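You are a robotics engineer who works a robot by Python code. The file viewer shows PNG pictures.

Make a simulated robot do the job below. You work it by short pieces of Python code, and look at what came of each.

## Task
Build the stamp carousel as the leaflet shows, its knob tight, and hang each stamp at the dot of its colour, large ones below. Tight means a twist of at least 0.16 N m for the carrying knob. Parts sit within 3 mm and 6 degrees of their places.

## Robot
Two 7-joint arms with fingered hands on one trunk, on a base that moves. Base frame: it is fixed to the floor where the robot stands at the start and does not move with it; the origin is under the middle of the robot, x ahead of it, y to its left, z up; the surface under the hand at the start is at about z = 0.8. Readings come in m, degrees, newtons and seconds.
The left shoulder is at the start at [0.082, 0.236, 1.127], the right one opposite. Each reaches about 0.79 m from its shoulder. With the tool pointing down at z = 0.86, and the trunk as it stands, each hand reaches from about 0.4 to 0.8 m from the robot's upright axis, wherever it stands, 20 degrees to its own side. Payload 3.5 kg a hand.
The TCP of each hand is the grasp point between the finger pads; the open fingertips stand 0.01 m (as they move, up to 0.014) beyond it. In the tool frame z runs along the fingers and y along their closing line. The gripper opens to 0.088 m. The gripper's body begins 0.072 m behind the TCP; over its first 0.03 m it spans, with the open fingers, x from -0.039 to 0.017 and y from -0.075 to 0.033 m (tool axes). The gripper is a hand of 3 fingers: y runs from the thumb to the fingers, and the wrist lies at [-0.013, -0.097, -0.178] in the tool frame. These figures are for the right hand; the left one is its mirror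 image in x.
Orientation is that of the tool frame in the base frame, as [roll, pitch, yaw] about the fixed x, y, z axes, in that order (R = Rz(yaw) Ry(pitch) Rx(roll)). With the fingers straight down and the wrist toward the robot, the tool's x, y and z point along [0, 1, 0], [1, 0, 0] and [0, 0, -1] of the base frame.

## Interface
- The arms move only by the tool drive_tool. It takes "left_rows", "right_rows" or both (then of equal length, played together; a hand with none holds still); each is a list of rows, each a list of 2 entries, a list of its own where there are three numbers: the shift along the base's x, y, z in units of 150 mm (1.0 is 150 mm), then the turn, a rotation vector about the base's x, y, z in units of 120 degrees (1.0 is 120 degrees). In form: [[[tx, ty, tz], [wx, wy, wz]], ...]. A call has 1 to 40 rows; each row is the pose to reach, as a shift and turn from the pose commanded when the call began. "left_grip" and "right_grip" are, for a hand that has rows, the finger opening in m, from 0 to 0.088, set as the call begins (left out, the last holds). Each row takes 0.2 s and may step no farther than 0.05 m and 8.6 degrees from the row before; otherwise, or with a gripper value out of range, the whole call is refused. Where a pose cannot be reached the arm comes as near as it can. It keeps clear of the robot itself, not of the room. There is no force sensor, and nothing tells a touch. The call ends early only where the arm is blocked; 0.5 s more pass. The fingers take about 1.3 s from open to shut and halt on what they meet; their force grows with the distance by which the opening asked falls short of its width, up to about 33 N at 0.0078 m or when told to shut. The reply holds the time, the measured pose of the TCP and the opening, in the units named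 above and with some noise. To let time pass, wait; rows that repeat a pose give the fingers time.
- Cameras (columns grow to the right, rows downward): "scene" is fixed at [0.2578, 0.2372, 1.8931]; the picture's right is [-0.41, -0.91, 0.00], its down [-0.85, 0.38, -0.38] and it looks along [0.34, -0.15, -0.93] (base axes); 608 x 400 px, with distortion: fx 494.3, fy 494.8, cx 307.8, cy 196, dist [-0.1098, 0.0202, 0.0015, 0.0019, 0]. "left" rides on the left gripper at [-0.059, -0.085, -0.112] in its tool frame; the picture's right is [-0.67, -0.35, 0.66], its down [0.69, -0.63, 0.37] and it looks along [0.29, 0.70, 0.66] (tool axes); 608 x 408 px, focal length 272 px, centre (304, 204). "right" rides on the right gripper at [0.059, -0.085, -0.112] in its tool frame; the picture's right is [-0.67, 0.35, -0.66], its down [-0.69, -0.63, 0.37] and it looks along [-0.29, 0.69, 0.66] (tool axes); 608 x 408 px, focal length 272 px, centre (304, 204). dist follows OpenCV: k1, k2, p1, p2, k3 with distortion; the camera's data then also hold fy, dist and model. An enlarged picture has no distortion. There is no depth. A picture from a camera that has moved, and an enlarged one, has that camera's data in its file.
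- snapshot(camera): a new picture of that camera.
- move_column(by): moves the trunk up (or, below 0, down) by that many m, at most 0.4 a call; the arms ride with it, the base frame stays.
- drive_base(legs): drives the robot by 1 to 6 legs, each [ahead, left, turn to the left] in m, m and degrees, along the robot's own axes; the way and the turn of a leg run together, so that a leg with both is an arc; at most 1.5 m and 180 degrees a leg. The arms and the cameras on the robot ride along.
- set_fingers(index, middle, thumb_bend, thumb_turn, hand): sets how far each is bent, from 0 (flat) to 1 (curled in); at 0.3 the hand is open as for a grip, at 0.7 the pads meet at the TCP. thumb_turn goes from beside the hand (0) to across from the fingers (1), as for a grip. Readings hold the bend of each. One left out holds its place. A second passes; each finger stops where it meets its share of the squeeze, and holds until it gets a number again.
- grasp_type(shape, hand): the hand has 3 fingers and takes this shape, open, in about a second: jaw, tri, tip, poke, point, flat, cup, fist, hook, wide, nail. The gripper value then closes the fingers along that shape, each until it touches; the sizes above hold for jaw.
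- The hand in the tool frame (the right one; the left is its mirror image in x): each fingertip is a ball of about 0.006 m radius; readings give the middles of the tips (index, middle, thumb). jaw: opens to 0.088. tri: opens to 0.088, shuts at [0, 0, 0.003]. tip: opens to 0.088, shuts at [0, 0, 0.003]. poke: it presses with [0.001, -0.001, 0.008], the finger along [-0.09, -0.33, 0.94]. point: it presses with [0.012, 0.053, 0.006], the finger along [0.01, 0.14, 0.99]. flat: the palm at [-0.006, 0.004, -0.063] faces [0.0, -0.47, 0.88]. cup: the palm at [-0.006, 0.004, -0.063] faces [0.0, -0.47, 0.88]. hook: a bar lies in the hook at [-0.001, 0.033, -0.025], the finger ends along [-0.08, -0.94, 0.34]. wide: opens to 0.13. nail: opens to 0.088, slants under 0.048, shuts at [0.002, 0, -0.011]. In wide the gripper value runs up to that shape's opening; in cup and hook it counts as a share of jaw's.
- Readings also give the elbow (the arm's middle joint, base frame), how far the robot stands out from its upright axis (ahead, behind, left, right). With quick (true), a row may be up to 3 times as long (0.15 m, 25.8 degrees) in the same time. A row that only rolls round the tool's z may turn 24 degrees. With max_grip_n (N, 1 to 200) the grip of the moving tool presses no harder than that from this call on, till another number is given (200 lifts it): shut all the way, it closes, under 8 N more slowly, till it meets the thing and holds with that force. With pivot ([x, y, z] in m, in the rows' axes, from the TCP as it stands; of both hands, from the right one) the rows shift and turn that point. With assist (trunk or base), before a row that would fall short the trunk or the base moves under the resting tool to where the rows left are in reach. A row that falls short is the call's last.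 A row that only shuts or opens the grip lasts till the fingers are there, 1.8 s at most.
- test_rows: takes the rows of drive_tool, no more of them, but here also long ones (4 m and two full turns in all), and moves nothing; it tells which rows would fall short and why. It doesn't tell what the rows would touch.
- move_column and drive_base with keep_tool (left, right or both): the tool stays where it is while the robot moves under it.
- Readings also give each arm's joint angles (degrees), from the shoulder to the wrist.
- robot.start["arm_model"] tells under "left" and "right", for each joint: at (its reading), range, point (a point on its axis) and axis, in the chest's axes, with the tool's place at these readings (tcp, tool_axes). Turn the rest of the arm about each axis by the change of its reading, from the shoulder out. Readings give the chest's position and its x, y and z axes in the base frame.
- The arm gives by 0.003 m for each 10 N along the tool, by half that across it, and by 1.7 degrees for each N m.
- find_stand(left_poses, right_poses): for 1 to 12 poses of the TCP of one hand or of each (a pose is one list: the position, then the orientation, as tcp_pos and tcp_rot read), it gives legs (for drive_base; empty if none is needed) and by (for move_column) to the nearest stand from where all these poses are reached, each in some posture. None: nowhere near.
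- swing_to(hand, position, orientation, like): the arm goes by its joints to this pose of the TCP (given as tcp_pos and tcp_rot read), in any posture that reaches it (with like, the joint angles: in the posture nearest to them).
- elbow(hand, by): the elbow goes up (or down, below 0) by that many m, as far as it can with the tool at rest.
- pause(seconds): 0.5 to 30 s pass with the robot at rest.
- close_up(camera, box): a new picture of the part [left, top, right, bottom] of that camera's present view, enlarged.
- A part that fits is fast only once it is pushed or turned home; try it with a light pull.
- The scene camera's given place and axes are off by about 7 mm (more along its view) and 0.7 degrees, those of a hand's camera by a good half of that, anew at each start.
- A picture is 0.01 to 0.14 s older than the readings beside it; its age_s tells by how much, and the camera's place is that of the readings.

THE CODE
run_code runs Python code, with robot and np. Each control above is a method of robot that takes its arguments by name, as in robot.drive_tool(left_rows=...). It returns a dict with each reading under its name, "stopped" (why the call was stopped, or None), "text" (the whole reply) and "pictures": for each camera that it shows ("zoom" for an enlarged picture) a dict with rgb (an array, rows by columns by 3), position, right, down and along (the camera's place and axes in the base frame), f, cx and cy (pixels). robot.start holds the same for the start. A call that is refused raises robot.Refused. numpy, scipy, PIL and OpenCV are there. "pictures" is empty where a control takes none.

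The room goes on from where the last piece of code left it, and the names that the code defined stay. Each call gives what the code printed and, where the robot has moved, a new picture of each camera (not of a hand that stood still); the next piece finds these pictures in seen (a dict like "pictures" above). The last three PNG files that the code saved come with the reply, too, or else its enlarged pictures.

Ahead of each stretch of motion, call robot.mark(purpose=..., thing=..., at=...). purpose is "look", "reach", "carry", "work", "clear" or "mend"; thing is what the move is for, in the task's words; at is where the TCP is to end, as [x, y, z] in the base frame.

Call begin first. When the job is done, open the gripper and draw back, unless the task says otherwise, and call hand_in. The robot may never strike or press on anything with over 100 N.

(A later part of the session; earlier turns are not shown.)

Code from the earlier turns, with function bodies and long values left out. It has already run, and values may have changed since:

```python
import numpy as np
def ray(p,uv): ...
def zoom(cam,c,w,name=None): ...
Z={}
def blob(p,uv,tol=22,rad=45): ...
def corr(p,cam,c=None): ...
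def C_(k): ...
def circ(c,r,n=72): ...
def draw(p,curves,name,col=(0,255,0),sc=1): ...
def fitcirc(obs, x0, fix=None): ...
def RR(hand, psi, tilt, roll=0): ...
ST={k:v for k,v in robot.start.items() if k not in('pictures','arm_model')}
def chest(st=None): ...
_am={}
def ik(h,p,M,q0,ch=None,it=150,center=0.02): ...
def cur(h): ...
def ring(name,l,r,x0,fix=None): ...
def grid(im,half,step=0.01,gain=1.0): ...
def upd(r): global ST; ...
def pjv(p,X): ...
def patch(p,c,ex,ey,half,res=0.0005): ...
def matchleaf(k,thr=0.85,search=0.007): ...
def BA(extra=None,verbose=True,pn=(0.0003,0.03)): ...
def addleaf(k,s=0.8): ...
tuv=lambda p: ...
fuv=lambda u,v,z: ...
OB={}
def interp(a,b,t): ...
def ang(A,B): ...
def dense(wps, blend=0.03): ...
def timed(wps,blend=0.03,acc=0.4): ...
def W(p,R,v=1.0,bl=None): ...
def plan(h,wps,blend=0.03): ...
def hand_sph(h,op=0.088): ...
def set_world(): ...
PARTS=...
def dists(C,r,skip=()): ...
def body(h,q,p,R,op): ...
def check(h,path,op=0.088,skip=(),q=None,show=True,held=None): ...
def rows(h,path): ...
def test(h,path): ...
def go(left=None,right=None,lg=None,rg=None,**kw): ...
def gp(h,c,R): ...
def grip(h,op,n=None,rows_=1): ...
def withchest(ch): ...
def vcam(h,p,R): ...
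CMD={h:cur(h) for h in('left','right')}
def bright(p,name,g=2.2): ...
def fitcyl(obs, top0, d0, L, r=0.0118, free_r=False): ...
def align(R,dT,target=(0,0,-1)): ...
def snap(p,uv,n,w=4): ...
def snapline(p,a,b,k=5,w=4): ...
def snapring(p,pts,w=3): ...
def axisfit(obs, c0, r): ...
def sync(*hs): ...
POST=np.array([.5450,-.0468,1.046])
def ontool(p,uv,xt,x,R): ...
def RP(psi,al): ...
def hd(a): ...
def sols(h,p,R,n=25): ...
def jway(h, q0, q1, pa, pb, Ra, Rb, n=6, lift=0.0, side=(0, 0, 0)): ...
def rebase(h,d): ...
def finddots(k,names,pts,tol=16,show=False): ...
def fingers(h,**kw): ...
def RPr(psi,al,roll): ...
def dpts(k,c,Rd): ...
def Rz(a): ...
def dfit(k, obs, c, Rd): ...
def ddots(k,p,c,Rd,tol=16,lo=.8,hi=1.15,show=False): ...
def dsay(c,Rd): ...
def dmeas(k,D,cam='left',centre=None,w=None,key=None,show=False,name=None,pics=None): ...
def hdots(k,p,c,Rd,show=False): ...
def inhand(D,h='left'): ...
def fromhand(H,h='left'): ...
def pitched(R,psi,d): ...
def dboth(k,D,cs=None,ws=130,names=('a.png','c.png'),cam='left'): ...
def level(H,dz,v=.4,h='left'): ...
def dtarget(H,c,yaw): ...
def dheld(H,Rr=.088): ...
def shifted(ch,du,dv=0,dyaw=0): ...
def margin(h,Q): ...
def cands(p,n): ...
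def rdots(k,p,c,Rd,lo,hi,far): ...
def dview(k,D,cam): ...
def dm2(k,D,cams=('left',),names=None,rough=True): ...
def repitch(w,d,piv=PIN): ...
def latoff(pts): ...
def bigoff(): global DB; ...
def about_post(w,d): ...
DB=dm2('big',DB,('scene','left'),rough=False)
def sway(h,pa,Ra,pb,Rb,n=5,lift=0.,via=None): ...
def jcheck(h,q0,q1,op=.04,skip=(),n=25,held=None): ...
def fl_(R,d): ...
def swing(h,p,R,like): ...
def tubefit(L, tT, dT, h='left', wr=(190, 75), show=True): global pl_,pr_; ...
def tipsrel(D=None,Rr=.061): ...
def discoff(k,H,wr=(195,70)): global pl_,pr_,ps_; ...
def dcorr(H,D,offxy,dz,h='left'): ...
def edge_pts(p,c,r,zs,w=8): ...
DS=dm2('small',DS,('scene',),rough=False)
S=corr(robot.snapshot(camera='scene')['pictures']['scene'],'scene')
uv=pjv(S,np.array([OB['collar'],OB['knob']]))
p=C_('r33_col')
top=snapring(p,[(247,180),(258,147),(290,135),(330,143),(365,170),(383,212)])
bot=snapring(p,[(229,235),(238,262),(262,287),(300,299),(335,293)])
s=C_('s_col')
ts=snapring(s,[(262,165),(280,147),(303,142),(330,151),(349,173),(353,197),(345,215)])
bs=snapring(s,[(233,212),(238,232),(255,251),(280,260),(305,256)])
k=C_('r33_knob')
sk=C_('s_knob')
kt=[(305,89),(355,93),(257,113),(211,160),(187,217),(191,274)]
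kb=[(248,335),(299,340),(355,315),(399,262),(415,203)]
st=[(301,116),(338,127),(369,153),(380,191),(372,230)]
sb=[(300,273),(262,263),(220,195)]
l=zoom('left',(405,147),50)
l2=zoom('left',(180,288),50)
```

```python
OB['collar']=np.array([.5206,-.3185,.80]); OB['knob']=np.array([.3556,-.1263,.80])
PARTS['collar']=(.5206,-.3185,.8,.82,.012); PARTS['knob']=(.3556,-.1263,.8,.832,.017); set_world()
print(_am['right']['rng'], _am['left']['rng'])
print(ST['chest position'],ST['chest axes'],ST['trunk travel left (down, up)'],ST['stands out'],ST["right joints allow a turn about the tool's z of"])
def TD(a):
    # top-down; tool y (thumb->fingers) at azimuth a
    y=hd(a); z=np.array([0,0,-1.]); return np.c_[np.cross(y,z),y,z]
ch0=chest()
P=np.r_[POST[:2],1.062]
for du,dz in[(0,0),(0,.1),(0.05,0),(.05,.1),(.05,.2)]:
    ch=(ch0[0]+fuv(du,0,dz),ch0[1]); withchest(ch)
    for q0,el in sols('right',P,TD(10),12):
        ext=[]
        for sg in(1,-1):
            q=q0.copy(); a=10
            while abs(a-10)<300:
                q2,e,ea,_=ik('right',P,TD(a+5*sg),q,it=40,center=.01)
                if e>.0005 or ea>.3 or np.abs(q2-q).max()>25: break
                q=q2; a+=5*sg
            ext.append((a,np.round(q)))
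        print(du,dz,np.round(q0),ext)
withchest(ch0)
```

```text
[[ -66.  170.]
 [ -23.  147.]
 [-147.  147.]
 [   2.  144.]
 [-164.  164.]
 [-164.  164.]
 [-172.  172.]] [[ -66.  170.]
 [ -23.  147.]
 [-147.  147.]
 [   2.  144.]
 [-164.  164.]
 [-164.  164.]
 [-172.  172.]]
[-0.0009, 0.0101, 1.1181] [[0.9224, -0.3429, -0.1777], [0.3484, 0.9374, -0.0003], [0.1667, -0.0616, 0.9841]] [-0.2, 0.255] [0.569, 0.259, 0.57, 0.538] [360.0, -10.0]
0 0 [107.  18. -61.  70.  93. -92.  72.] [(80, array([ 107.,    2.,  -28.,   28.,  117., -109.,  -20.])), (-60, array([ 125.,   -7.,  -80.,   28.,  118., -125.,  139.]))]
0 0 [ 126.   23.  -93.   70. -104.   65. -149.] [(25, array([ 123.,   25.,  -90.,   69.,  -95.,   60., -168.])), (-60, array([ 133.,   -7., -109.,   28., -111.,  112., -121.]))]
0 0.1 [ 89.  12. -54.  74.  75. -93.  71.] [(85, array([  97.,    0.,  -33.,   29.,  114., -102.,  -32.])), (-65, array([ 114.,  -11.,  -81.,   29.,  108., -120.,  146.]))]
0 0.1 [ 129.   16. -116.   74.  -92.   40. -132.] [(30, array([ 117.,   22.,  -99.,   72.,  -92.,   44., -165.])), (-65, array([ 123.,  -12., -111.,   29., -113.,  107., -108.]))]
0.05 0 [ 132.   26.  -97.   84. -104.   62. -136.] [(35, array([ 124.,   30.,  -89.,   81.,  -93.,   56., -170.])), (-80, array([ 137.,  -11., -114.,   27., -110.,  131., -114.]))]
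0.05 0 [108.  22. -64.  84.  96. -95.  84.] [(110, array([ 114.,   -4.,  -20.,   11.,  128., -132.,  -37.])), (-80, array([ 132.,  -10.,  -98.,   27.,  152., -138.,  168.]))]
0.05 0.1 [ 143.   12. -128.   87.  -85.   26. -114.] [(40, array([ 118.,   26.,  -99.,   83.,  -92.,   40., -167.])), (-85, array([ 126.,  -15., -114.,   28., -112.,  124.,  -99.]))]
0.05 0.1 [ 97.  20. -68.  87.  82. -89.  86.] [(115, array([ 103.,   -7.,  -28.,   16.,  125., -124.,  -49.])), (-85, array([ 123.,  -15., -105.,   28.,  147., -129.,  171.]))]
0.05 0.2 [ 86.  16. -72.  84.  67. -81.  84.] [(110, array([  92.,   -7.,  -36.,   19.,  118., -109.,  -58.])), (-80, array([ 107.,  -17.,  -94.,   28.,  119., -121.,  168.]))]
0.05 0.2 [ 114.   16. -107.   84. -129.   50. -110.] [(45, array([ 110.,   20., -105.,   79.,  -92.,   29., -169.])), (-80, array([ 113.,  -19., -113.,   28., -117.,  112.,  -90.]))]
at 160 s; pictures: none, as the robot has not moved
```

```python
def occl(h,p,R,op,X,cam=None):
    c=vcam(h,p,R) if cam is None else cam; C,r=hand_sph(h,op); C=p+C@R.T; C=C[:-2]; r=r[:-2]; o=c['position']; out=[]
    for x in X:
        v=x-o; L=np.linalg.norm(v); v=v/L; t=np.clip((C-o)@v,0,L); out.append(round(float((np.linalg.norm(C-o-t[:,None]*v,axis=1)-r).min()),3))
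    return np.round(pjv(c,np.array(X))),out
pl,Rl=CMD['left']
X=[np.r_[POST[:2],z] for z in(1.015,1.035,1.046,1.07,1.09)]
print('now',occl('left',pl,Rl,.036,X))
for d in[(0,.09,0),(0,.08,-.01),(0,.08,-.02),(-.01,.09,-.02),(0.01,.08,-.02)]:
    print(d,occl('left',pl+d,Rl,.036,X), vcam('left',pl+d,Rl)['position'])
print(_am['right']['ax'][4:],_am['right']['at'])
for a in(-30,0,20):
    for q,el in sols('right',gp('right',[.5206,-.3185,.811],TD(a)),TD(a),12): print(a,np.round(q),el)
for psi in(20,50,80):
    R=RR('right',psi,60)
    for q,el in sols('right',np.r_[POST[:2],.912]-hd(psi)*.075,R,12): print('hang',psi,np.round(q),el)
    for q,el in sols('right',OB['blackL']+[0,0,.065],R,12): print('black',psi,np.round(q),el)
```

```text
now (array([[340., 263.],
       [363., 285.],
       [377., 298.],
       [413., 331.],
       [448., 364.]]), [0.008, 0.008, 0.014, 0.031, 0.037])
(0, 0.09, 0) (array([[380., 274.],
       [399., 290.],
       [409., 299.],
       [435., 321.],
       [459., 341.]]), [0.018, 0.024, 0.028, 0.037, 0.038]) [0.5783 0.2074 1.0836]
(0, 0.08, -0.01) (array([[386., 281.],
       [406., 298.],
       [417., 308.],
       [445., 332.],
       [472., 355.]]), [0.02, 0.027, 0.032, 0.037, 0.038]) [0.5783 0.1974 1.0736]
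(0, 0.08, -0.02) (array([[396., 289.],
       [416., 307.],
       [429., 318.],
       [458., 343.],
       [486., 367.]]), [0.023, 0.031, 0.036, 0.037, 0.038]) [0.5783 0.1974 1.0636]
(-0.01, 0.09, -0.02) (array([[406., 281.],
       [426., 297.],
       [438., 307.],
       [468., 331.],
       [495., 354.]]), [0.028, 0.035, 0.037, 0.038, 0.038]) [0.5683 0.2074 1.0636]
(0.01, 0.08, -0.02) (array([[388., 299.],
       [408., 317.],
       [420., 327.],
       [449., 354.],
       [477., 378.]]), [0.019, 0.029, 0.034, 0.037, 0.038]) [0.5883 0.1974 1.0636]
[[ 0.1127  0.9926  0.046 ]
 [-0.0883  0.5523 -0.8289]
 [ 0.7325  0.001  -0.6808]] [ 122.96   63.95  -75.33  119.4  -126.87  105.31 -129.57]
-30 [ 51. -17.  19.  81. 124.  92. 161.] [ 0.1735 -0.19    0.9014]
-30 [ 100.   40. -109.   82. -139.   59. -100.] [ 0.2213 -0.4024  1.1451]
-30 [  49.    1.   -4.   80.   21. -100.   57.] [ 0.1623 -0.2712  0.8906]
-30 [ 93.  41. -99.  82.  70. -66. 108.] [ 0.2121 -0.4154  1.119 ]
0 [ 66.  42. -56.  81.  67. -66.  52.] [ 0.159  -0.4399  1.0099]
0 [ 105.   43. -120.   81. -121.   26. -119.] [ 0.2124 -0.4111  1.1687]
20 [  60.   36.  -40.   75. -141.   70.  157.] [ 0.1531 -0.4229  0.9748]
20 [  97.   46. -110.   76.  107.  -23.   13.] [ 0.1981 -0.4321  1.1412]
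20 [ 113.   35. -142.   75.   20.    9.  107.] [ 0.2316 -0.3733  1.1961]
20 [ 51.  18. -11.  75.  64. -90.   8.] [ 0.1563 -0.3541  0.9162]
20 [ 115.   33. -146.   75. -135.  -11.  -85.] [ 0.2361 -0.3625  1.2008]
hang 20 [  45.  -22.  -31.   93.    8. -132.  139.] [ 0.1476 -0.1389  0.8942]
hang 20 [ 130.   10. -115.   95. -130.   83.  -26.] [ 0.2525 -0.2083  1.2505]
hang 20 [  50.  -15.  -36.   94.   94.  141. -137.] [ 0.1666 -0.1711  0.8994]
black 20 [ 115.   45. -124.  118. -161.   81.  -25.] [ 0.2043 -0.4033  1.2219]
black 20 [  29.   -3.  -12.  117.   13. -116.  108.] [ 0.077  -0.2349  0.8346]
black 20 [ 110.   48. -118.  118.   65.  -86. -162.] [ 0.1966 -0.4217  1.2009]
black 20 [  45.   34.  -40.  118.  141.  127. -113.] [ 0.1019 -0.4129  0.9162]
hang 50 [  67.   20.  -52.  103.   54. -109.  139.] [ 0.2063 -0.3458  0.9714]
hang 50 [ 143.    9. -141.  103.   54.  -34. -162.] [ 0.2236 -0.1889  1.3035]
hang 50 [ 122.   27. -115.  104. -148.   61.  -38.] [ 0.2445 -0.3101  1.241 ]
hang 50 [  54.    6.  -36.  102.  146.  115. -134.] [ 0.178  -0.2825  0.9075]
black 50 [ 63.  61. -64. 119.  51. -74. 133.] [ 0.0861 -0.5013  1.0471]
black 50 [ 126.   44. -146.  118.   21.  -45. -161.] [ 0.1916 -0.3898  1.2688]
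hang 80 [ 133.   20. -143.   90.  -27.  -12. -131.] [ 0.2395 -0.2635  1.2753]
hang 80 [  95.   39.  -86.   91. -134.   44. -101.] [ 0.223  -0.4006  1.1282]
hang 80 [ 134.   18. -146.   90.  137.   13.   54.] [ 0.2394 -0.252   1.2782]
hang 80 [ 83.  36. -69.  91.  69. -57.  95.] [ 0.2141 -0.4032  1.0685]
black 80 [  75.   69.  -79.  109. -128.   33. -116.] [ 0.0836 -0.5119  1.1044]
black 80 [ 120.   55. -142.  108.  137.   16.   16.] [ 0.1603 -0.4393  1.2448]
black 80 [ 53.  61. -48. 108.  75. -53.  71.] [ 0.0613 -0.5022  1.0194]
black 80 [ 44. -19.  33. 108. 144. 128. 122.] [ 0.1439 -0.1835  0.8776]
black 80 [  34.   14.    2.  107.   72. -106.   54.] [ 0.0791 -0.3336  0.8548]
at 160 s; pictures: none, as the robot has not moved
```

```python
P=np.r_[POST[:2],1.062]
def trange(h,P,a0,q0):
    ext=[]
    for sg in(1,-1):
        q=q0.copy(); a=a0
        while abs(a-a0)<300:
            q2,e,ea,_=ik(h,P,TD(a+5*sg),q,it=40,center=.01)
            if e>.0005 or ea>.3 or np.abs(q2-q).max()>25: break
            q=q2; a+=5*sg
        ext.append((a,np.round(q)))
    return ext
for dz in(0,.1):
    withchest((ch0[0]+[0,0,dz],ch0[1]))
    for q0,el in sols('left',P,TD(-30),20): print(dz,np.round(q0),el,trange('left',P,-30,q0))
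withchest(ch0)
for a in(-90,-60,-30):
    for q,el in sols('left',gp('left',[.3556,-.1263,.825],TD(a)),TD(a),12): print(a,np.round(q),el)
```

```text
0 [106.  66. -75. 106. 101. -85.  83.] [0.4117 0.2938 1.2202] [(70, array([ 140.,   28., -133.,   71.,  162., -114.,  171.])), (-140, array([  90.,   39.,  -36.,   57.,  163., -143.,  -18.]))]
0 [  81.  -22.   38.  105.   30. -154.   36.] [ 0.2932 -0.0235  1.0143] [(40, array([  82.,  -22.,   25.,   87.,   -2., -160.,  104.])), (-45, array([  85.,  -22.,   46.,  103.,   42., -163.,   29.]))]
0 [ 117.   67.  -90.  106. -120.   75. -140.] [0.3989 0.2913 1.2561] [(120, array([ 128.,   19., -139.,   38., -104.,  162.,  -90.])), (-55, array([ 118.,   70.,  -94.,  102.,  -97.,   58., -171.]))]
0.1 [ 122.   61. -115.  110. -124.   52. -116.] [0.4015 0.2618 1.3669] [(270, array([ 95.,  65., -81.,  92., -79.,  58., 134.])), (-60, array([ 112.,   67., -104.,  104.,  -99.,   40., -166.]))]
0.1 [  55.   -7.   12.  108.   49. -145.   50.] [0.3023 0.0712 1.0122] [(55, array([  69.,  -22.,   19.,   83.,    1., -160.,  126.])), (-155, array([  86.,   37.,  -51.,   53.,  162., -136.,  -45.]))]
0.1 [ 95.  63. -79. 110.  84. -77.  88.] [0.4226 0.2947 1.2714] [(75, array([ 134.,   21., -141.,   72.,  161.,  -98.,  171.])), (-155, array([  86.,   37.,  -51.,   53.,  162., -136.,  -45.]))]
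-90 [ 56.  38. -55. 117.  77. -78.  32.] [0.3855 0.2532 0.9576]
-90 [ 102.   45. -108.  118. -138.   31. -139.] [0.4364 0.2007 1.1632]
-90 [ 130.   24. -142.  116.  138.   22.  -25.] [0.3739 0.0798 1.2715]
-60 [  97.   42. -102.  124. -163.   64. -111.] [0.4376 0.1887 1.1368]
-60 [ 54.  33. -57. 123.  60. -96.  75.] [0.3753 0.2366 0.9396]
-60 [ 20. -13. -22. 121. 137. 121. 125.] [0.1514 0.1177 0.8288]
-30 [  30.    2.  -39.  121.   38. -131.   83.] [0.2249 0.1562 0.8341]
-30 [ 118.   25. -119.  122. -157.   74.  -68.] [0.4002 0.0855 1.2153]
-30 [ 96.  33. -98. 122.  68. -95. 141.] [0.4318 0.1469 1.1172]
-30 [ 18. -15. -31. 120. 114. 121. 153.] [0.1373 0.1111 0.8302]
at 160 s; pictures: none, as the robot has not moved
```

```python
pl,Rl=CMD['left']
pL=plan('left',[W(pl+[0,.045,0],Rl,.5),W(pl+[0,.085,-.012],Rl,.6)],.02)
Q,e,b=check('left',pL,.036,skip=('small',))
a=-15; Rc_=TD(a); pg=gp('right',[.5206,-.3185,.812],Rc_); print(pg)
pr,Rr=CMD['right']
pR=plan('right',[W(pg+[-.01,0,.085],Rc_,1,.04),W(pg+[0,0,.04],Rc_,.7,.02),W(pg,Rc_,.4)])
Q2,e2,b2=check('right',pR,.05,skip=('collar',)); test('right',pR)
if b[0][1][0]>.003:
    robot.mark(purpose='clear',thing='small disc',at=list(map(float,pL[-1][0])))
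    go(left=pL)
```

```text
left rows 5 ikerr 0.0000 0.0 q end [ 21.  72.  -8. 109. -76.  52. -76.] max step 6.0
  q min [ 21.  67. -21. 109. -89.  47. -76.] max [ 36.  72.  -8. 111. -76.  52. -58.]
  clear [('sl1', (0.014, 0, 1)), ('post', (0.021, 0, 1)), ('sill', (0.036, 4, 18)), ('big', (0.062, 0, 9)), ('orangeL', (0.071, 4, 11))]
[ 0.521  -0.3171  0.815 ]
right rows 12 ikerr 0.0000 0.0 q end [  91.   45.  -96.   83. -141.   54. -120.] max step 9.0
  q min [  75.   45.  -96.   83. -141.   38. -151.] max [  97.   73.  -62.  113.  -82.   61. -120.]
  clear [('table', (0.005, 11, 1)), ('blackL', (0.025, 11, 12)), ('leaflet', (0.027, 11, 1)), ('blackL_f', (0.039, 11, 5)), ('tray', (0.062, 11, 4))]
every row is in reach
left t 161.0 at [0.5442 0.0727 1.0004] err mm [-0.5  1.5 -1.2] deg [ 0.02 -0.03 -0.08] open 0.0368 q [20.5, 72.0, -7.5, 109.5, -75.9, 52.1, -76.7]
at 161 s; pictures: scene, left
```

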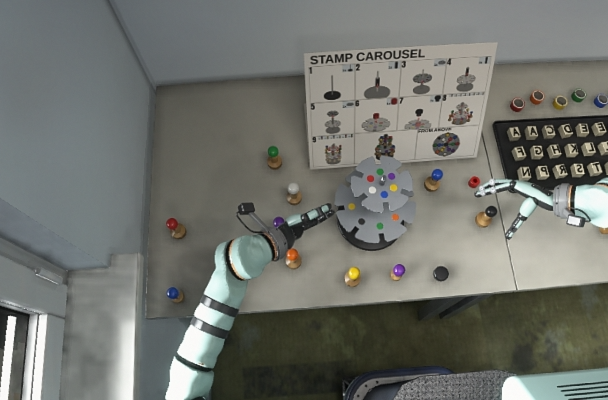

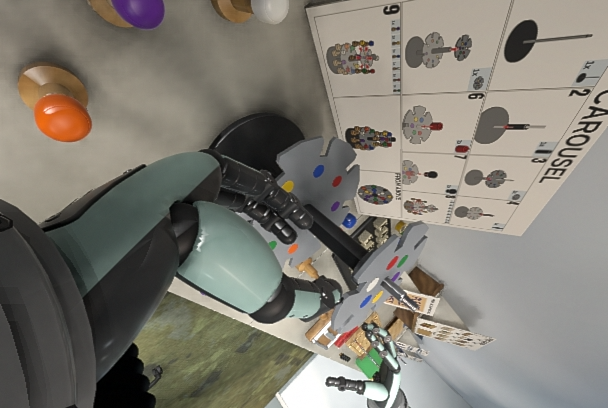

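```python
Z['l34']=zoom('left',(410,302),90); bright(Z['l34'],'/tmp/a.png',1.6)
Z['r34']=zoom('right',(206,88),80); bright(Z['r34'],'/tmp/b.png',1.2)
DS=dm2('small',DS,cams=('scene',)); DB=dm2('big',DB,cams=('right',))
robot.mark(purpose='reach',thing='red collar',at=list(map(float,pg)))
r=go(right=pR,rg=.05)
Z['r35']=zoom('right',pjv(vcam('right',*cur('right')),np.array([[.5206,-.3185,.812]]))[0],200); bright(Z['r35'],'/tmp/c.png',1.4)
```

```text
[5] res 0.04 centre [ 0.5448 -0.0463  1.0147] yaw -77.5 normal [-0.0019  0.0016  1.    ] tilt 0.14
[4] res 0.04 centre [ 0.5447 -0.0437  0.9015] yaw -106.5 normal [ 0.001  -0.0023  1.    ] tilt 0.14
right t 163.8 at [ 0.5193 -0.3164  0.813 ] err mm [-1.7  0.7 -2. ] deg [-0.15 -0.17  0.1 ] open 0.052 q [87.9, 46.3, -91.6, 84.9, -144.7, 57.4, -122.6]
at 164 s; pictures: scene, right, a.png, b.png, c.png
```

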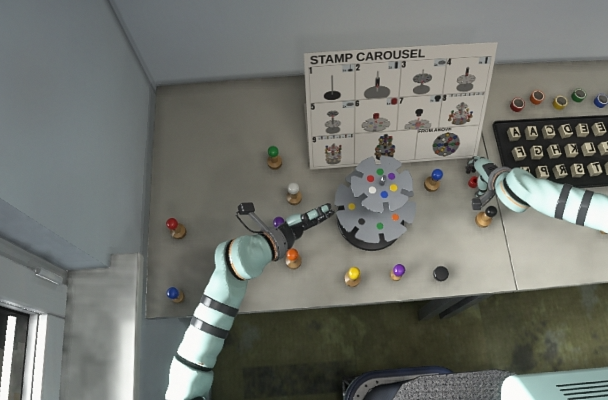

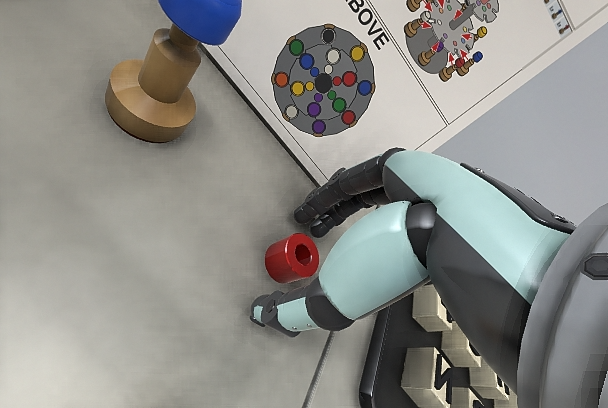

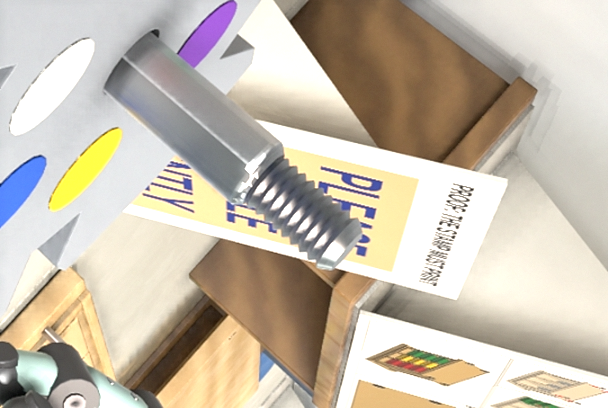

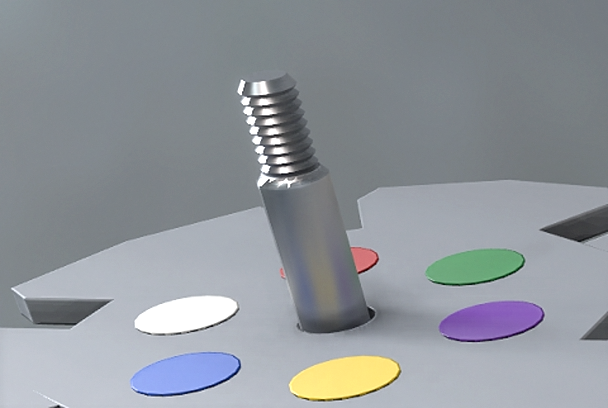

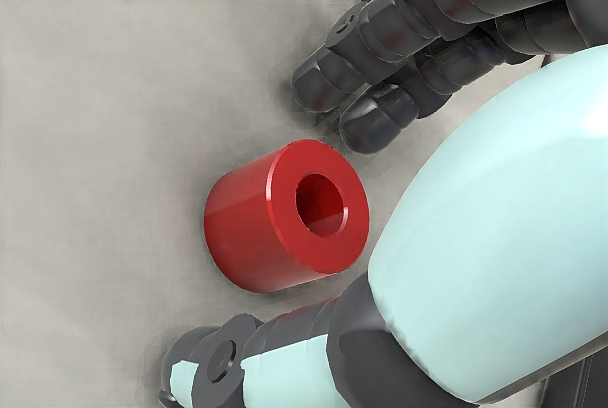

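```python
p=C_('r35')
top=snapring(p,[(303,139),(330,146),(352,168),(366,198),(368,232),(355,261)])
bot=snapring(p,[(212,190),(204,215),(208,248),(222,274),(245,291)])
s1=snapline(p,(232,171),(280,148)); s2=snapline(p,(268,291),(318,277))
t,d=fitcyl([(p,'top',top),(p,'bot',bot),(p,'side',s1+s2)],[.5206,-.3185,.819],[0,0,-1],.019,r=.012)
x,R=cur('right'); print(t,d,'tool',(t-x)@R,d@R)
for z in(.818,.819,.82): print(fitcirc([(p,top)],[.5206,-.3185,z,.012],fix=[2]))
print(fitcirc([(p,bot)],[.5206,-.3185,.8,.012],fix=[2]))
print(ST['right_fingertips'])
bright(zoom('right',(324,80),170),'/tmp/a.png',1.2)
```

```text
rms mm 0.08 max 0.16
[ 0.5233 -0.3198  0.8167] [ 0.0024  0.0039 -1.    ] tool [-0.0022  0.0048 -0.0037] [ 0.0061 -0.0022  1.    ]
(array([ 0.5225, -0.3187,  0.818 ,  0.0119]), array([ 0.03, -0.03, -0.02,  0.04,  0.01, -0.02]))
(array([ 0.5219, -0.3179,  0.819 ,  0.0117]), array([ 0.03, -0.03, -0.02,  0.03,  0.01, -0.02]))
(array([ 0.5213, -0.3172,  0.82  ,  0.0116]), array([ 0.03, -0.03, -0.02,  0.03,  0.01, -0.02]))
(array([ 0.5223, -0.3184,  0.8   ,  0.0119]), array([ 0.01, -0.03,  0.01,  0.02, -0.01]))
[[0.0052, 0.0307, 0.004], [-0.0082, 0.0305, 0.0027], [0.0005, -0.0315, 0.0034]]
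at 164 s; pictures: a.png
```

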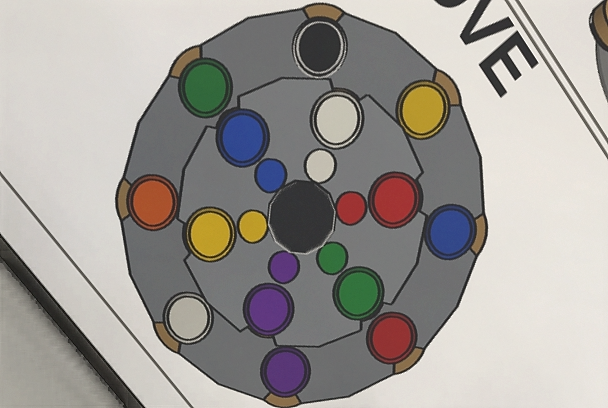

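```python
p0,R0=CMD['right']; p1=p0+R0@[0,.003,-.001]
r=go(right=[(p1,R0)],rg=.038,max_grip_n=12)
grip('right',0.0,12)
Z['r36']=zoom('right',(296,258),130); bright(Z['r36'],'/tmp/a.png',1.4)
```

```text
right t 164.4 at [ 0.5228 -0.3181  0.8147] err mm [-1.1 -0.3 -1.3] deg [-0.17 -0.26  0.1 ] open 0.0422 q [88.1, 46.0, -91.5, 84.0, -144.0, 57.2, -123.2]
right t 165.9 at [ 0.5226 -0.3185  0.8144] err mm [-1.3 -0.7 -1.6] deg [-0.17 -0.26  0.1 ] open 0.0151 q [88.0, 46.0, -91.5, 84.0, -144.0, 57.2, -123.2]
[[0.0058, 0.0102, 0.0048], [-0.0087, 0.0115, 0.003], [0.0013, -0.0175, 0.0024]] [0.66, 0.64, 0.6, 1.0]
at 166 s; pictures: scene, right, a.png
```

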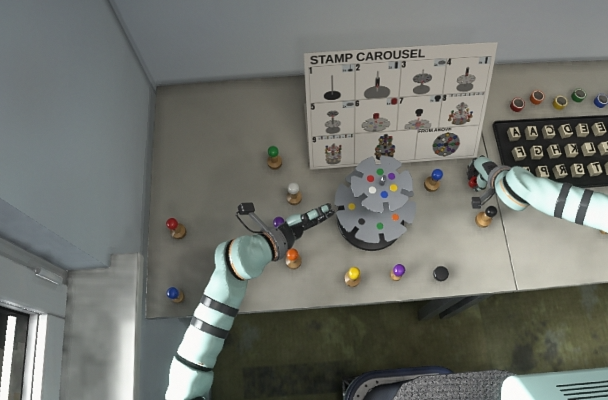

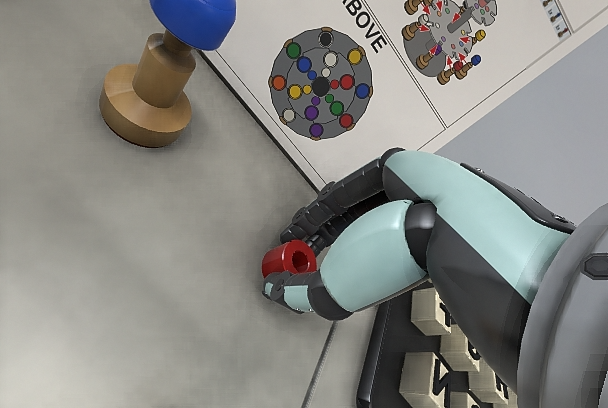

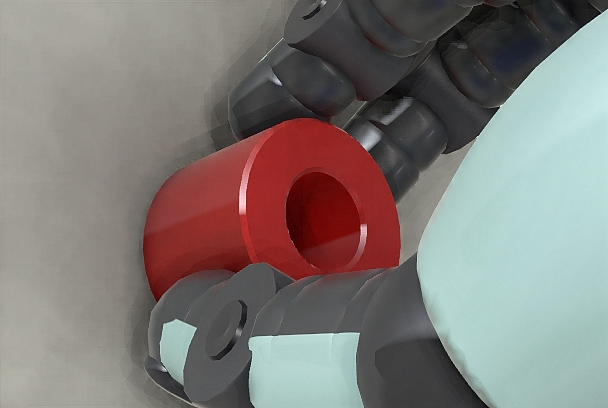

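```python
p=C_('r36')
top=snapring(p,[(275,126),(305,118),(340,128),(372,157),(394,200),(400,245)])
bot=snapring(p,[(165,182),(148,210),(143,245),(150,285)])
s1=snapline(p,(190,165),(255,133))
t,d=fitcyl([(p,'top',top),(p,'bot',bot),(p,'side',s1)],[.5206,-.3185,.819],[0,0,-1],.019,r=.012)
x,R=cur('right'); Tt=(t-x)@R; dT=d@R; print(t,d,'tool',Tt,dT)
del PARTS['collar']; set_world()
p0,R0=CMD['right']; Rp=align(TD(-5),dT); Bt=Tt+.019*dT
ph=np.r_[POST[:2],1.053]-Rp@Bt; print(ph)
pR=plan('right',[W(p0+[0,0,.03],R0,.5,.015),W(p0+[-.01,0.01,.13],R0,1,.05),W(ph+[0,-.07,.012],Rp,1,.05),W(ph,Rp,.7)])
Q,e,b=check('right',pR,.015,held=(np.array([Tt+.01*dT]),np.array([.0125]))); test('right',pR)
```

```text
rms mm 0.02 max 0.04
[ 0.5216 -0.3201  0.817 ] [ 0.0138 -0.0198 -0.9997] tool [-0.0018 -0.0005 -0.0026] [-0.0139  0.0132  0.9998]
[ 0.5456 -0.045   1.0695]
right rows 13 ikerr 0.0000 0.0 q end [ 125.   20.  -89.   68. -115.   78. -138.] max step 5.0
  q min [  89.   20.  -92.   68. -142.   57. -141.] max [ 125.   52.  -88.   92. -115.   78. -124.]
  clear [('post', (0.003, 12, 26)), ('table', (0.004, 0, 26)), ('blackL', (0.033, 0, 12)), ('small', (0.035, 12, 26)), ('leaflet', (0.043, 0, 1))]
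every row is in reach
at 166 s; pictures: scene
```

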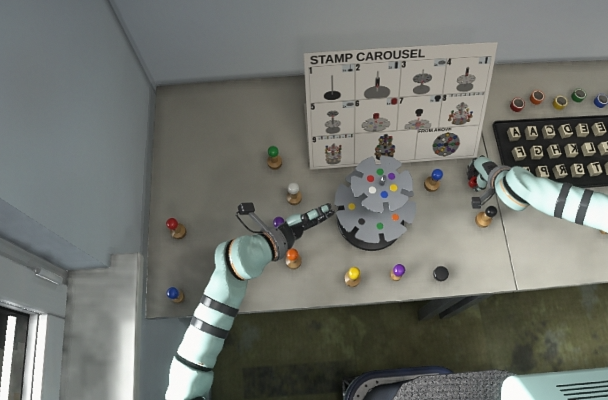

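```python
robot.mark(purpose='carry',thing='red collar',at=list(map(float,ph+[0,0,-.038])))
r=go(right=pR)
Z['l37']=zoom('left',(424,312),90); bright(Z['l37'],'/tmp/a.png',1.6)
Z['r37']=zoom('right',(270,255),130); bright(Z['r37'],'/tmp/b.png',1.3)
```

```text
right t 169.6 at [ 0.5452 -0.0443  1.0675] err mm [-0.4  0.7 -2. ] deg [ 0.21  0.03 -0.09] open 0.0147 q [123.2, 20.3, -84.9, 69.2, -120.0, 81.4, -138.3]
at 170 s; pictures: scene, right, a.png, b.png
```

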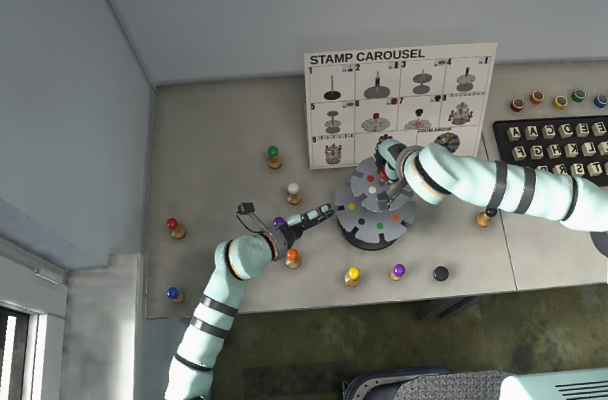

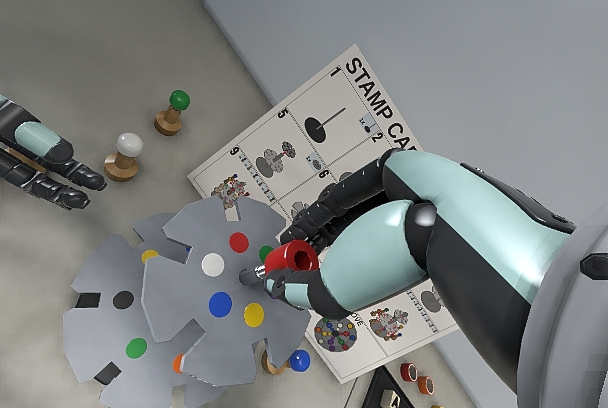

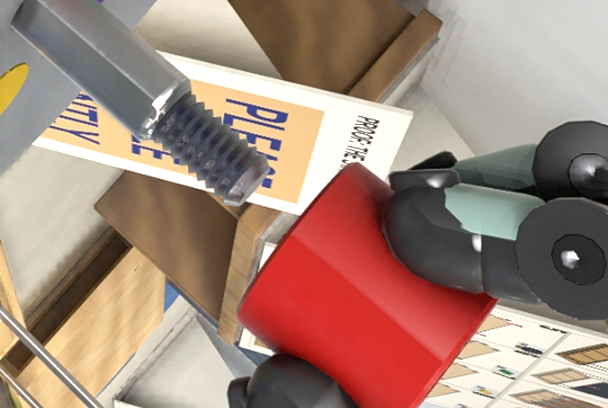

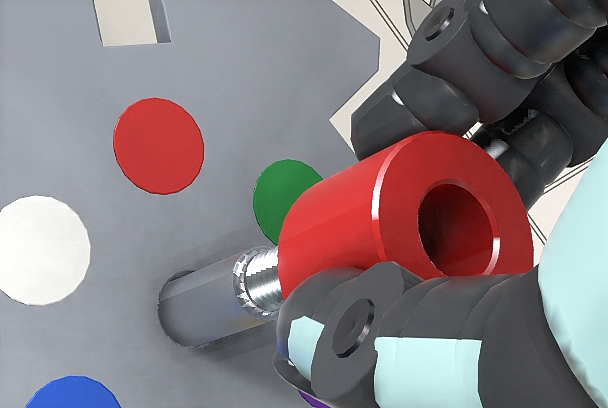

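```python
def lat(p,pts_a,pts_b):
    # bearing (rad) of a vertical cylinder's axis from its two silhouette sides
    f=lambda pts:np.array([np.arctan2(*ray(p,uv)[1][[1,0]]) for uv in pts])
    a,b=f(pts_a),f(pts_b); return (a.mean()+b.mean())/2,abs(a.mean()-b.mean())/2,np.round(np.r_[a-a.mean(),b-b.mean()]*1000,2)
l=C_('l37'); p=C_('r37')
A=lat(l,snapline(l,(90,8),(180,75)),snapline(l,(25,45),(130,127))); B=lat(l,snapline(l,(364,166),(383,180),3),snapline(l,(243,330),(260,350),3))
dl=np.linalg.norm(l['position'][:2]-POST[:2]); print(A,B,'r',A[1]*dl,B[1]*dl,'offset ccw mm',(B[0]-A[0])*dl*1000,'az',np.degrees(A[0]))
print('collar bottom z',[round(float(ray(l,uv)[0][2]+ray(l,uv)[1][2]/np.linalg.norm(ray(l,uv)[1][:2])*dl),4) for uv in[(354,162),(238,322),(250,188),(168,108)]])
top=snapring(p,[(405,140),(435,131),(470,139),(503,166),(526,210),(532,255)])
bot=snapring(p,[(300,196),(284,222),(278,255),(282,290)])
s1=snapline(p,(325,178),(390,146))
t,d=fitcyl([(p,'top',top),(p,'bot',bot),(p,'side',s1)],[.545,-.0468,1.07],[0,0,-1],.019,r=.012); print('collar top',t,d,'bottom',t+.019*d)
x,R=cur('right'); print((t-x)@R,d@R)
Dn=dm2('small',DS,cams=('right',))
Dl=dm2('small',DS,cams=('left',))
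ps_=snapline(p,(200,268),(240,254),3); pb_=snapline(p,(205,344),(262,322),3)
A2=lat(p,ps_,pb_); dr=np.linalg.norm(p['position'][:2]-POST[:2]); print(A2,A2[1]*dr,np.degrees(A2[0]))
cb=t+.019*d; print('right offset ccw mm',(np.arctan2(*(cb-p['position'])[[1,0]])-A2[0])*dr*1000)
draw(p,[circ(np.r_[Dn[0][:2],Dn[0][2]],.0056),circ(np.r_[Dn[0][:2],Dn[0][2]+.0195],.005),circ(cb,.012)],'/tmp/a.png')
```

```text
(np.float64(-1.715878918959942), np.float64(0.0178747195158242), array([-2.49, -1.47, -0.99,  2.32,  2.62, -1.01,  0.28,  0.47,  0.12,  0.14])) (np.float64(-1.720974201990669), np.float64(0.04733924823319691), array([-0.12, -0.02,  0.14,  1.67,  1.21, -2.88])) r 0.004525652354614544 0.01198569745626419 offset ccw mm -1.2900610622182724 az -98.31262021187489
collar bottom z [1.0544, 1.0558, 1.0478, 1.0354]
rms mm 0.1 max 0.22
collar top [ 0.5445 -0.0491  1.0709] [-0.0171 -0.0213 -0.9996] bottom [ 0.5442 -0.0495  1.0519]
[-0.0048 -0.0003 -0.0035] [-0.0401 -0.0012  0.9992]
too few dots [['red', 'blue', 'yellow']]
too few dots [['red', 'blue', 'yellow']]
[3] res 6.67 centre [ 0.5449 -0.046   1.0142] yaw -76.6 normal [ 0.0387 -0.0441  0.9983] tilt 3.36
[4] res 0.04 centre [ 0.5455 -0.0476  1.0153] yaw -77.6 normal [0.0014 0.0006 1.    ] tilt 0.09
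(np.float64(-0.7144740245908487), np.float64(0.05064115039182737), array([ 1.46,  1.62, -3.08, -2.69,  1.44,  1.26])) 0.00498707590921174 -40.936346180781825
right offset ccw mm -2.4641348471822857
at 170 s; pictures: a.png
```

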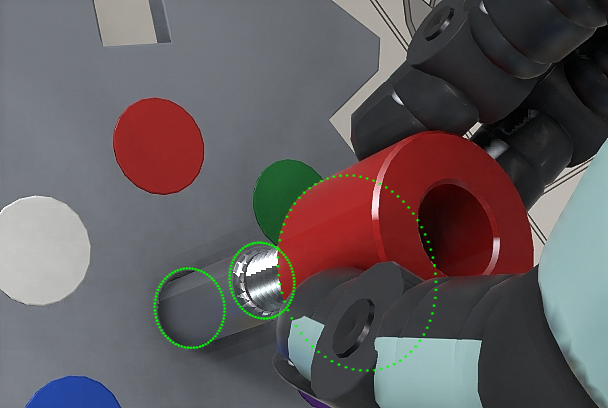

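```python
x,R=cur('right'); p0,R0=CMD['right']
dT=np.array([-.033,0.003,1]); dT/=np.linalg.norm(dT); Bt=(cb-x)@R
R1=align(R0,dT); b0=p0+R0@Bt
b1=b0+[.0013,.0024,0]
pR=plan('right',[W(b1+[0,0,-.002]-R1@Bt,R1,.15,.001),W(b1+[0,0,-.0135]-R1@Bt,R1,.1)],.002); print(len(pR))
r=go(right=pR)
Z['l38']=zoom('left',(416,306),90); bright(Z['l38'],'/tmp/a.png',1.6)
Z['r38']=zoom('right',(275,255),130); bright(Z['r38'],'/tmp/b.png',1.3)
```

```text
5
right t 170.9 at [ 0.5468 -0.0431  1.0547] err mm [ 0.1 -0.2 -1.4] deg [ 0.1  -0.08 -0.01] open 0.0148 q [121.6, 20.6, -85.1, 71.0, -121.5, 79.4, -135.3]
at 171 s; pictures: scene, right, a.png, b.png
```

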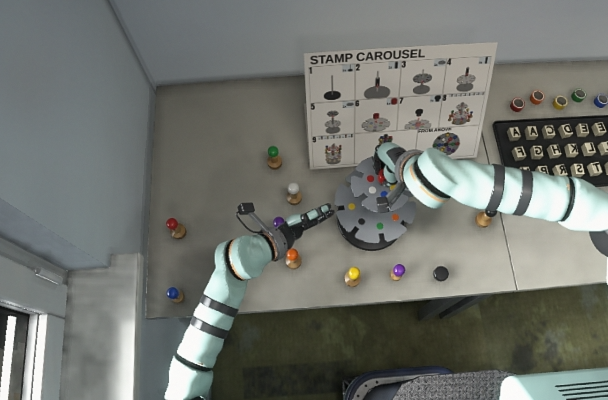

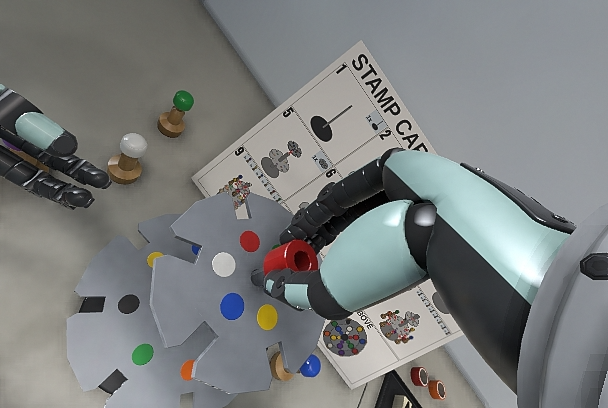

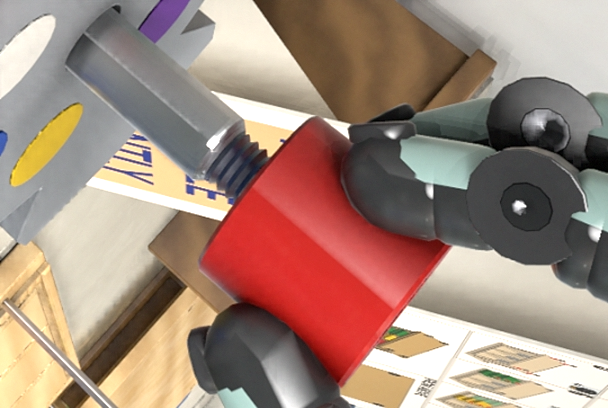

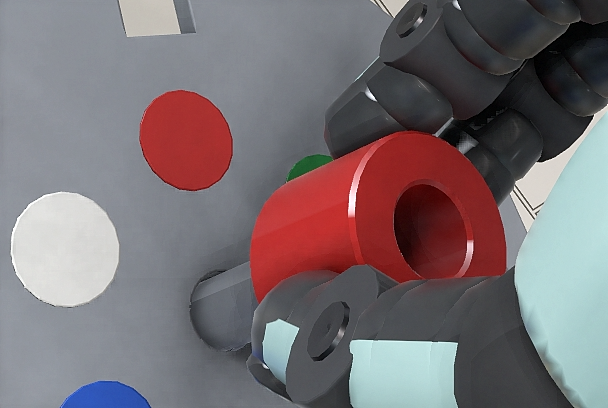

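```python
l=C_('l38'); p=C_('r38')
A=lat(l,snapline(l,(205,88),(240,117),3,3),snapline(l,(128,133),(190,182),4,3)); B=lat(l,snapline(l,(324,119),(347,137),3),snapline(l,(205,274),(233,298),3))
print(A,B,'r',A[1]*dl,B[1]*dl,'offset ccw mm',(B[0]-A[0])*dl*1000)
top=snapring(p,[(379,140),(409,131),(444,139),(477,166),(500,210),(506,255)])
bot=snapring(p,[(274,196),(258,222),(251,255),(255,290)])
s1=snapline(p,(299,178),(364,146))
t,d=fitcyl([(p,'top',top),(p,'bot',bot),(p,'side',s1)],[.545,-.0468,1.06],[0,0,-1],.019,r=.012); cb=t+.019*d; print('collar top',t,d,'bottom',cb)
x,R=cur('right'); print((t-x)@R,d@R)
full=corr(robot.snapshot(camera='right')['pictures']['right'],'right')
q=corr(zoom('right',(240,280),150),'right'); F=rdots('small',q,*DS,.5,2,3); 
ring=pjv(q,dpts('small',*DS)); F['white']=blob(q,ring[3],25,70)[0]; print(F)
c,Rd,e=dfit('small',[(q,F)],*DS); print(e); dsay(c,Rd); print('off',cb-c)
```

```text
(np.float64(-1.715826898717339), np.float64(0.020770869847716145), array([ 0.2 , -0.09, -0.11, -1.85, -1.9 ,  1.6 ,  2.15])) (np.float64(-1.7169295594857439), np.float64(0.04661535285174134), array([-0.25,  0.06,  0.19, -0.05,  0.12, -0.06])) r 0.005258920899457504 0.011802416323674741 offset ccw mm -0.2791797263422538
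rms mm 0.02 max 0.03
collar top [ 0.5451 -0.0476  1.0582] [ 0.0028  0.0179 -0.9998] bottom [ 0.5452 -0.0472  1.0392]
[-0.0045 -0.0013 -0.0036] [-0.0168  0.003   0.9999]
{'red': array([344.697 ,  47.0712]), 'blue': array([274.0961, 310.0464]), 'white': array([238.3158, 141.511 ])}
0.0
centre [ 0.5443 -0.0466  1.0161] yaw -77.9 normal [0.0066 0.0501 0.9987] tilt 2.90
off [ 0.0009 -0.0006  0.0231]
at 171 s; pictures: 521_zoom.png
```

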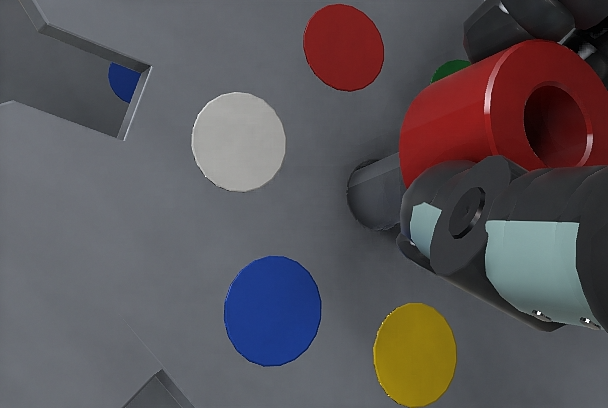

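```python
p0,R0=CMD['right']; c0=p0+[0,.0003,0]
pR=[(c0+[0,0,-.002],R0)]+[(c0+np.r_[.0007*np.cos(t),.0007*np.sin(t),-.004-.0007*i],R0) for i,t in enumerate(np.radians([0,90,180,270,360]))]+[(c0+[0,0,-.009],R0)]
r=go(right=pR)
Z['l39']=zoom('left',(410,300),90); bright(Z['l39'],'/tmp/a.png',1.6)
Z['r39']=zoom('right',(275,255),130); bright(Z['r39'],'/tmp/b.png',1.3)
```

```text
right t 172.6 at [ 0.5458 -0.0429  1.0465] err mm [-0.9 -0.3 -0.6] deg [ 0.1  -0.08 -0.11] open 0.0148 q [121.0, 20.3, -85.5, 71.5, -122.2, 78.7, -134.2]
at 173 s; pictures: scene, right, a.png, b.png
```

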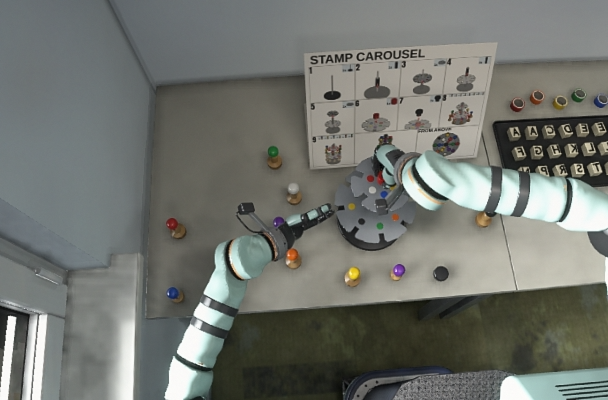

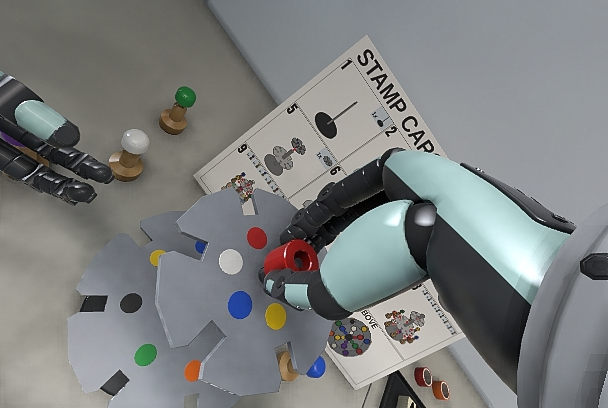

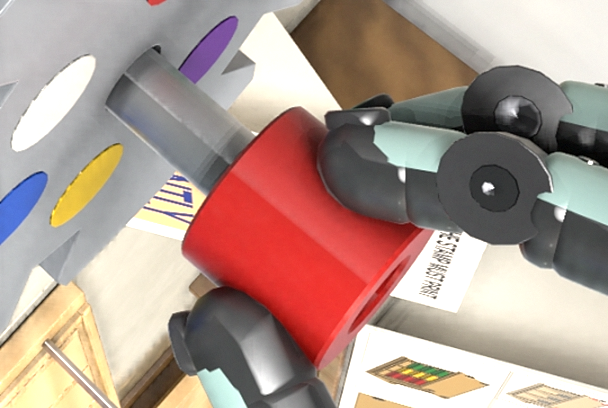

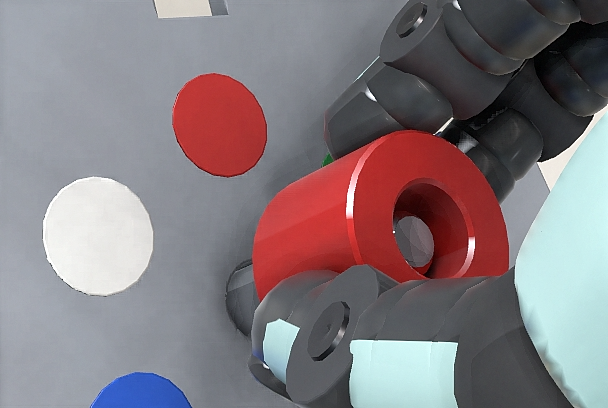

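```python
p0,R0=CMD['right']
r=go(right=plan('right',[W(p0+[0,0,-.0155],R0,.15)]))
bright(zoom('left',(400,292),90),'/tmp/a.png',1.6)
PARTS['collar']=(POST[0],POST[1],1.0145,1.034,.012); set_world()
p0,R0=CMD['right']; Rw=RR('right',90,45); pw=np.array([.42,-.205,1.0])
print(occl('right',pw,Rw,.05,X),vcam('right',pw,Rw)['position'])
pR=[CMD['right']]*2+plan('right',[W(p0+[0,-.025,.03],R0,.6,.02),W(p0+[-.04,-.09,.03],interp((p0,R0),(p0,Rw),.4)[1],1,.05),W(pw,Rw,1)])
Q,e,b=check('right',pR,.05,skip=('collar',))
```

```text
right t 173.8 at [ 0.5465 -0.0424  1.0304] err mm [-0.2  0.2 -1.2] deg [ 0.1  -0.08 -0.11] open 0.0152 q [117.0, 19.4, -83.3, 72.1, -127.1, 79.8, -133.6]
(array([[193., 105.],
       [187.,  83.],
       [183.,  71.],
       [175.,  41.],
       [167.,  12.]]), [0.038, 0.038, 0.038, 0.038, 0.038]) [ 0.335  -0.2425  1.1209]
right rows 11 ikerr 0.0000 0.0 q end [  77.   68.  -63.  113.  -98.   38. -134.] max step 10.0
  q min [  77.   19.  -85.   70. -126.   38. -136.] max [ 119.   68.  -63.  113.  -98.   79. -127.]
  clear [('small', (0.007, 1, 1)), ('post', (0.017, 2, 2)), ('sl1', (0.035, 1, 1)), ('big', (0.118, 0, 1)), ('blackL', (0.125, 10, 1))]
at 174 s; pictures: scene, right, a.png
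```

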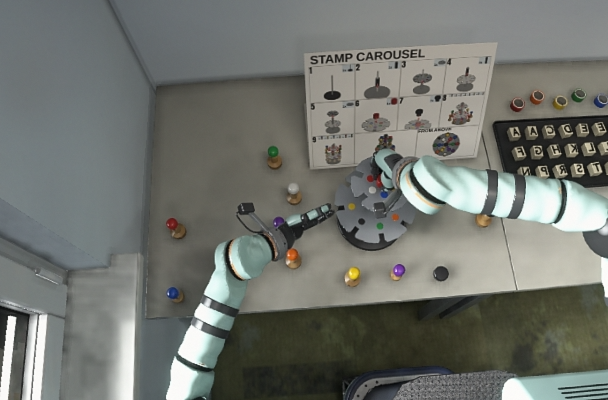

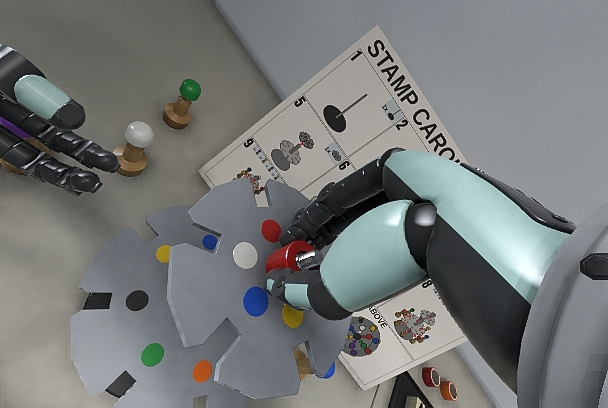

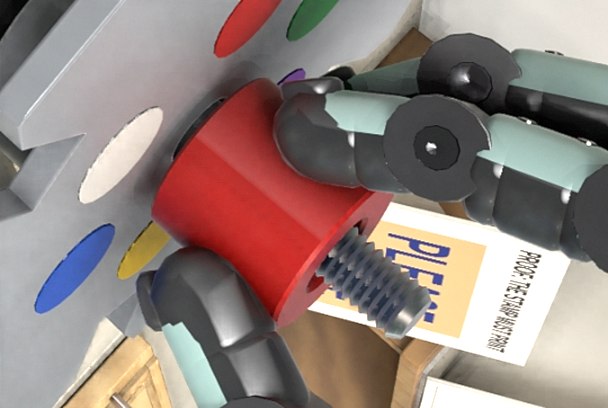

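```python
p0,R0=CMD['right']; Rw=RR('right',92,41); pw=np.array([.435,-.21,1.0])
print(occl('right',pw,Rw,.05,X),vcam('right',pw,Rw)['position'])
pR=[(p0+[0,0,-.0008],R0)]*2+plan('right',[W(p0+[0,-.025,.03],R0,.6,.02),W(p0+[-.04,-.09,.03],interp((p0,R0),(p0,Rw),.4)[1],1,.05),W(pw,Rw,1)])
Q,e,b=check('right',pR,.05,skip=('collar',))
if b[0][1][0]>.003:
    robot.mark(purpose='clear',thing='red collar',at=list(map(float,pw)))
    r=go(right=pR,rg=.045)
    uv=pjv(vcam('right',pw,Rw),np.array([np.r_[POST[:2],1.04]]))[0]
    Z['r40']=zoom('right',uv,90); bright(Z['r40'],'/tmp/a.png',1.2)
    Z['l40']=zoom('left',(405,296),90); bright(Z['l40'],'/tmp/b.png',1.5)
```

```text
(array([[189., 119.],
       [181.,  99.],
       [177.,  87.],
       [166.,  58.],
       [157.,  30.]]), [0.038, 0.038, 0.038, 0.038, 0.038]) [ 0.3517 -0.2588  1.118 ]
right rows 12 ikerr 0.0000 0.0 q end [  73.   65.  -59.  107.  -88.   39. -147.] max step 9.0
  q min [  73.   19.  -85.   71. -126.   39. -147.] max [ 119.   65.  -59.  107.  -88.   79. -131.]
  clear [('small', (0.006, 1, 1)), ('post', (0.017, 0, 5)), ('sl1', (0.034, 1, 1)), ('big', (0.117, 0, 1)), ('blackL', (0.126, 11, 1))]
right t 178.0 at [ 0.4336 -0.2105  0.9989] err mm [-1.4 -0.5 -1.1] deg [-0.19 -0.14  0.15] open 0.0442 q [70.0, 64.0, -54.5, 107.9, -92.1, 42.5, -146.2]
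at 178 s; pictures: scene, right, a.png, b.png
```

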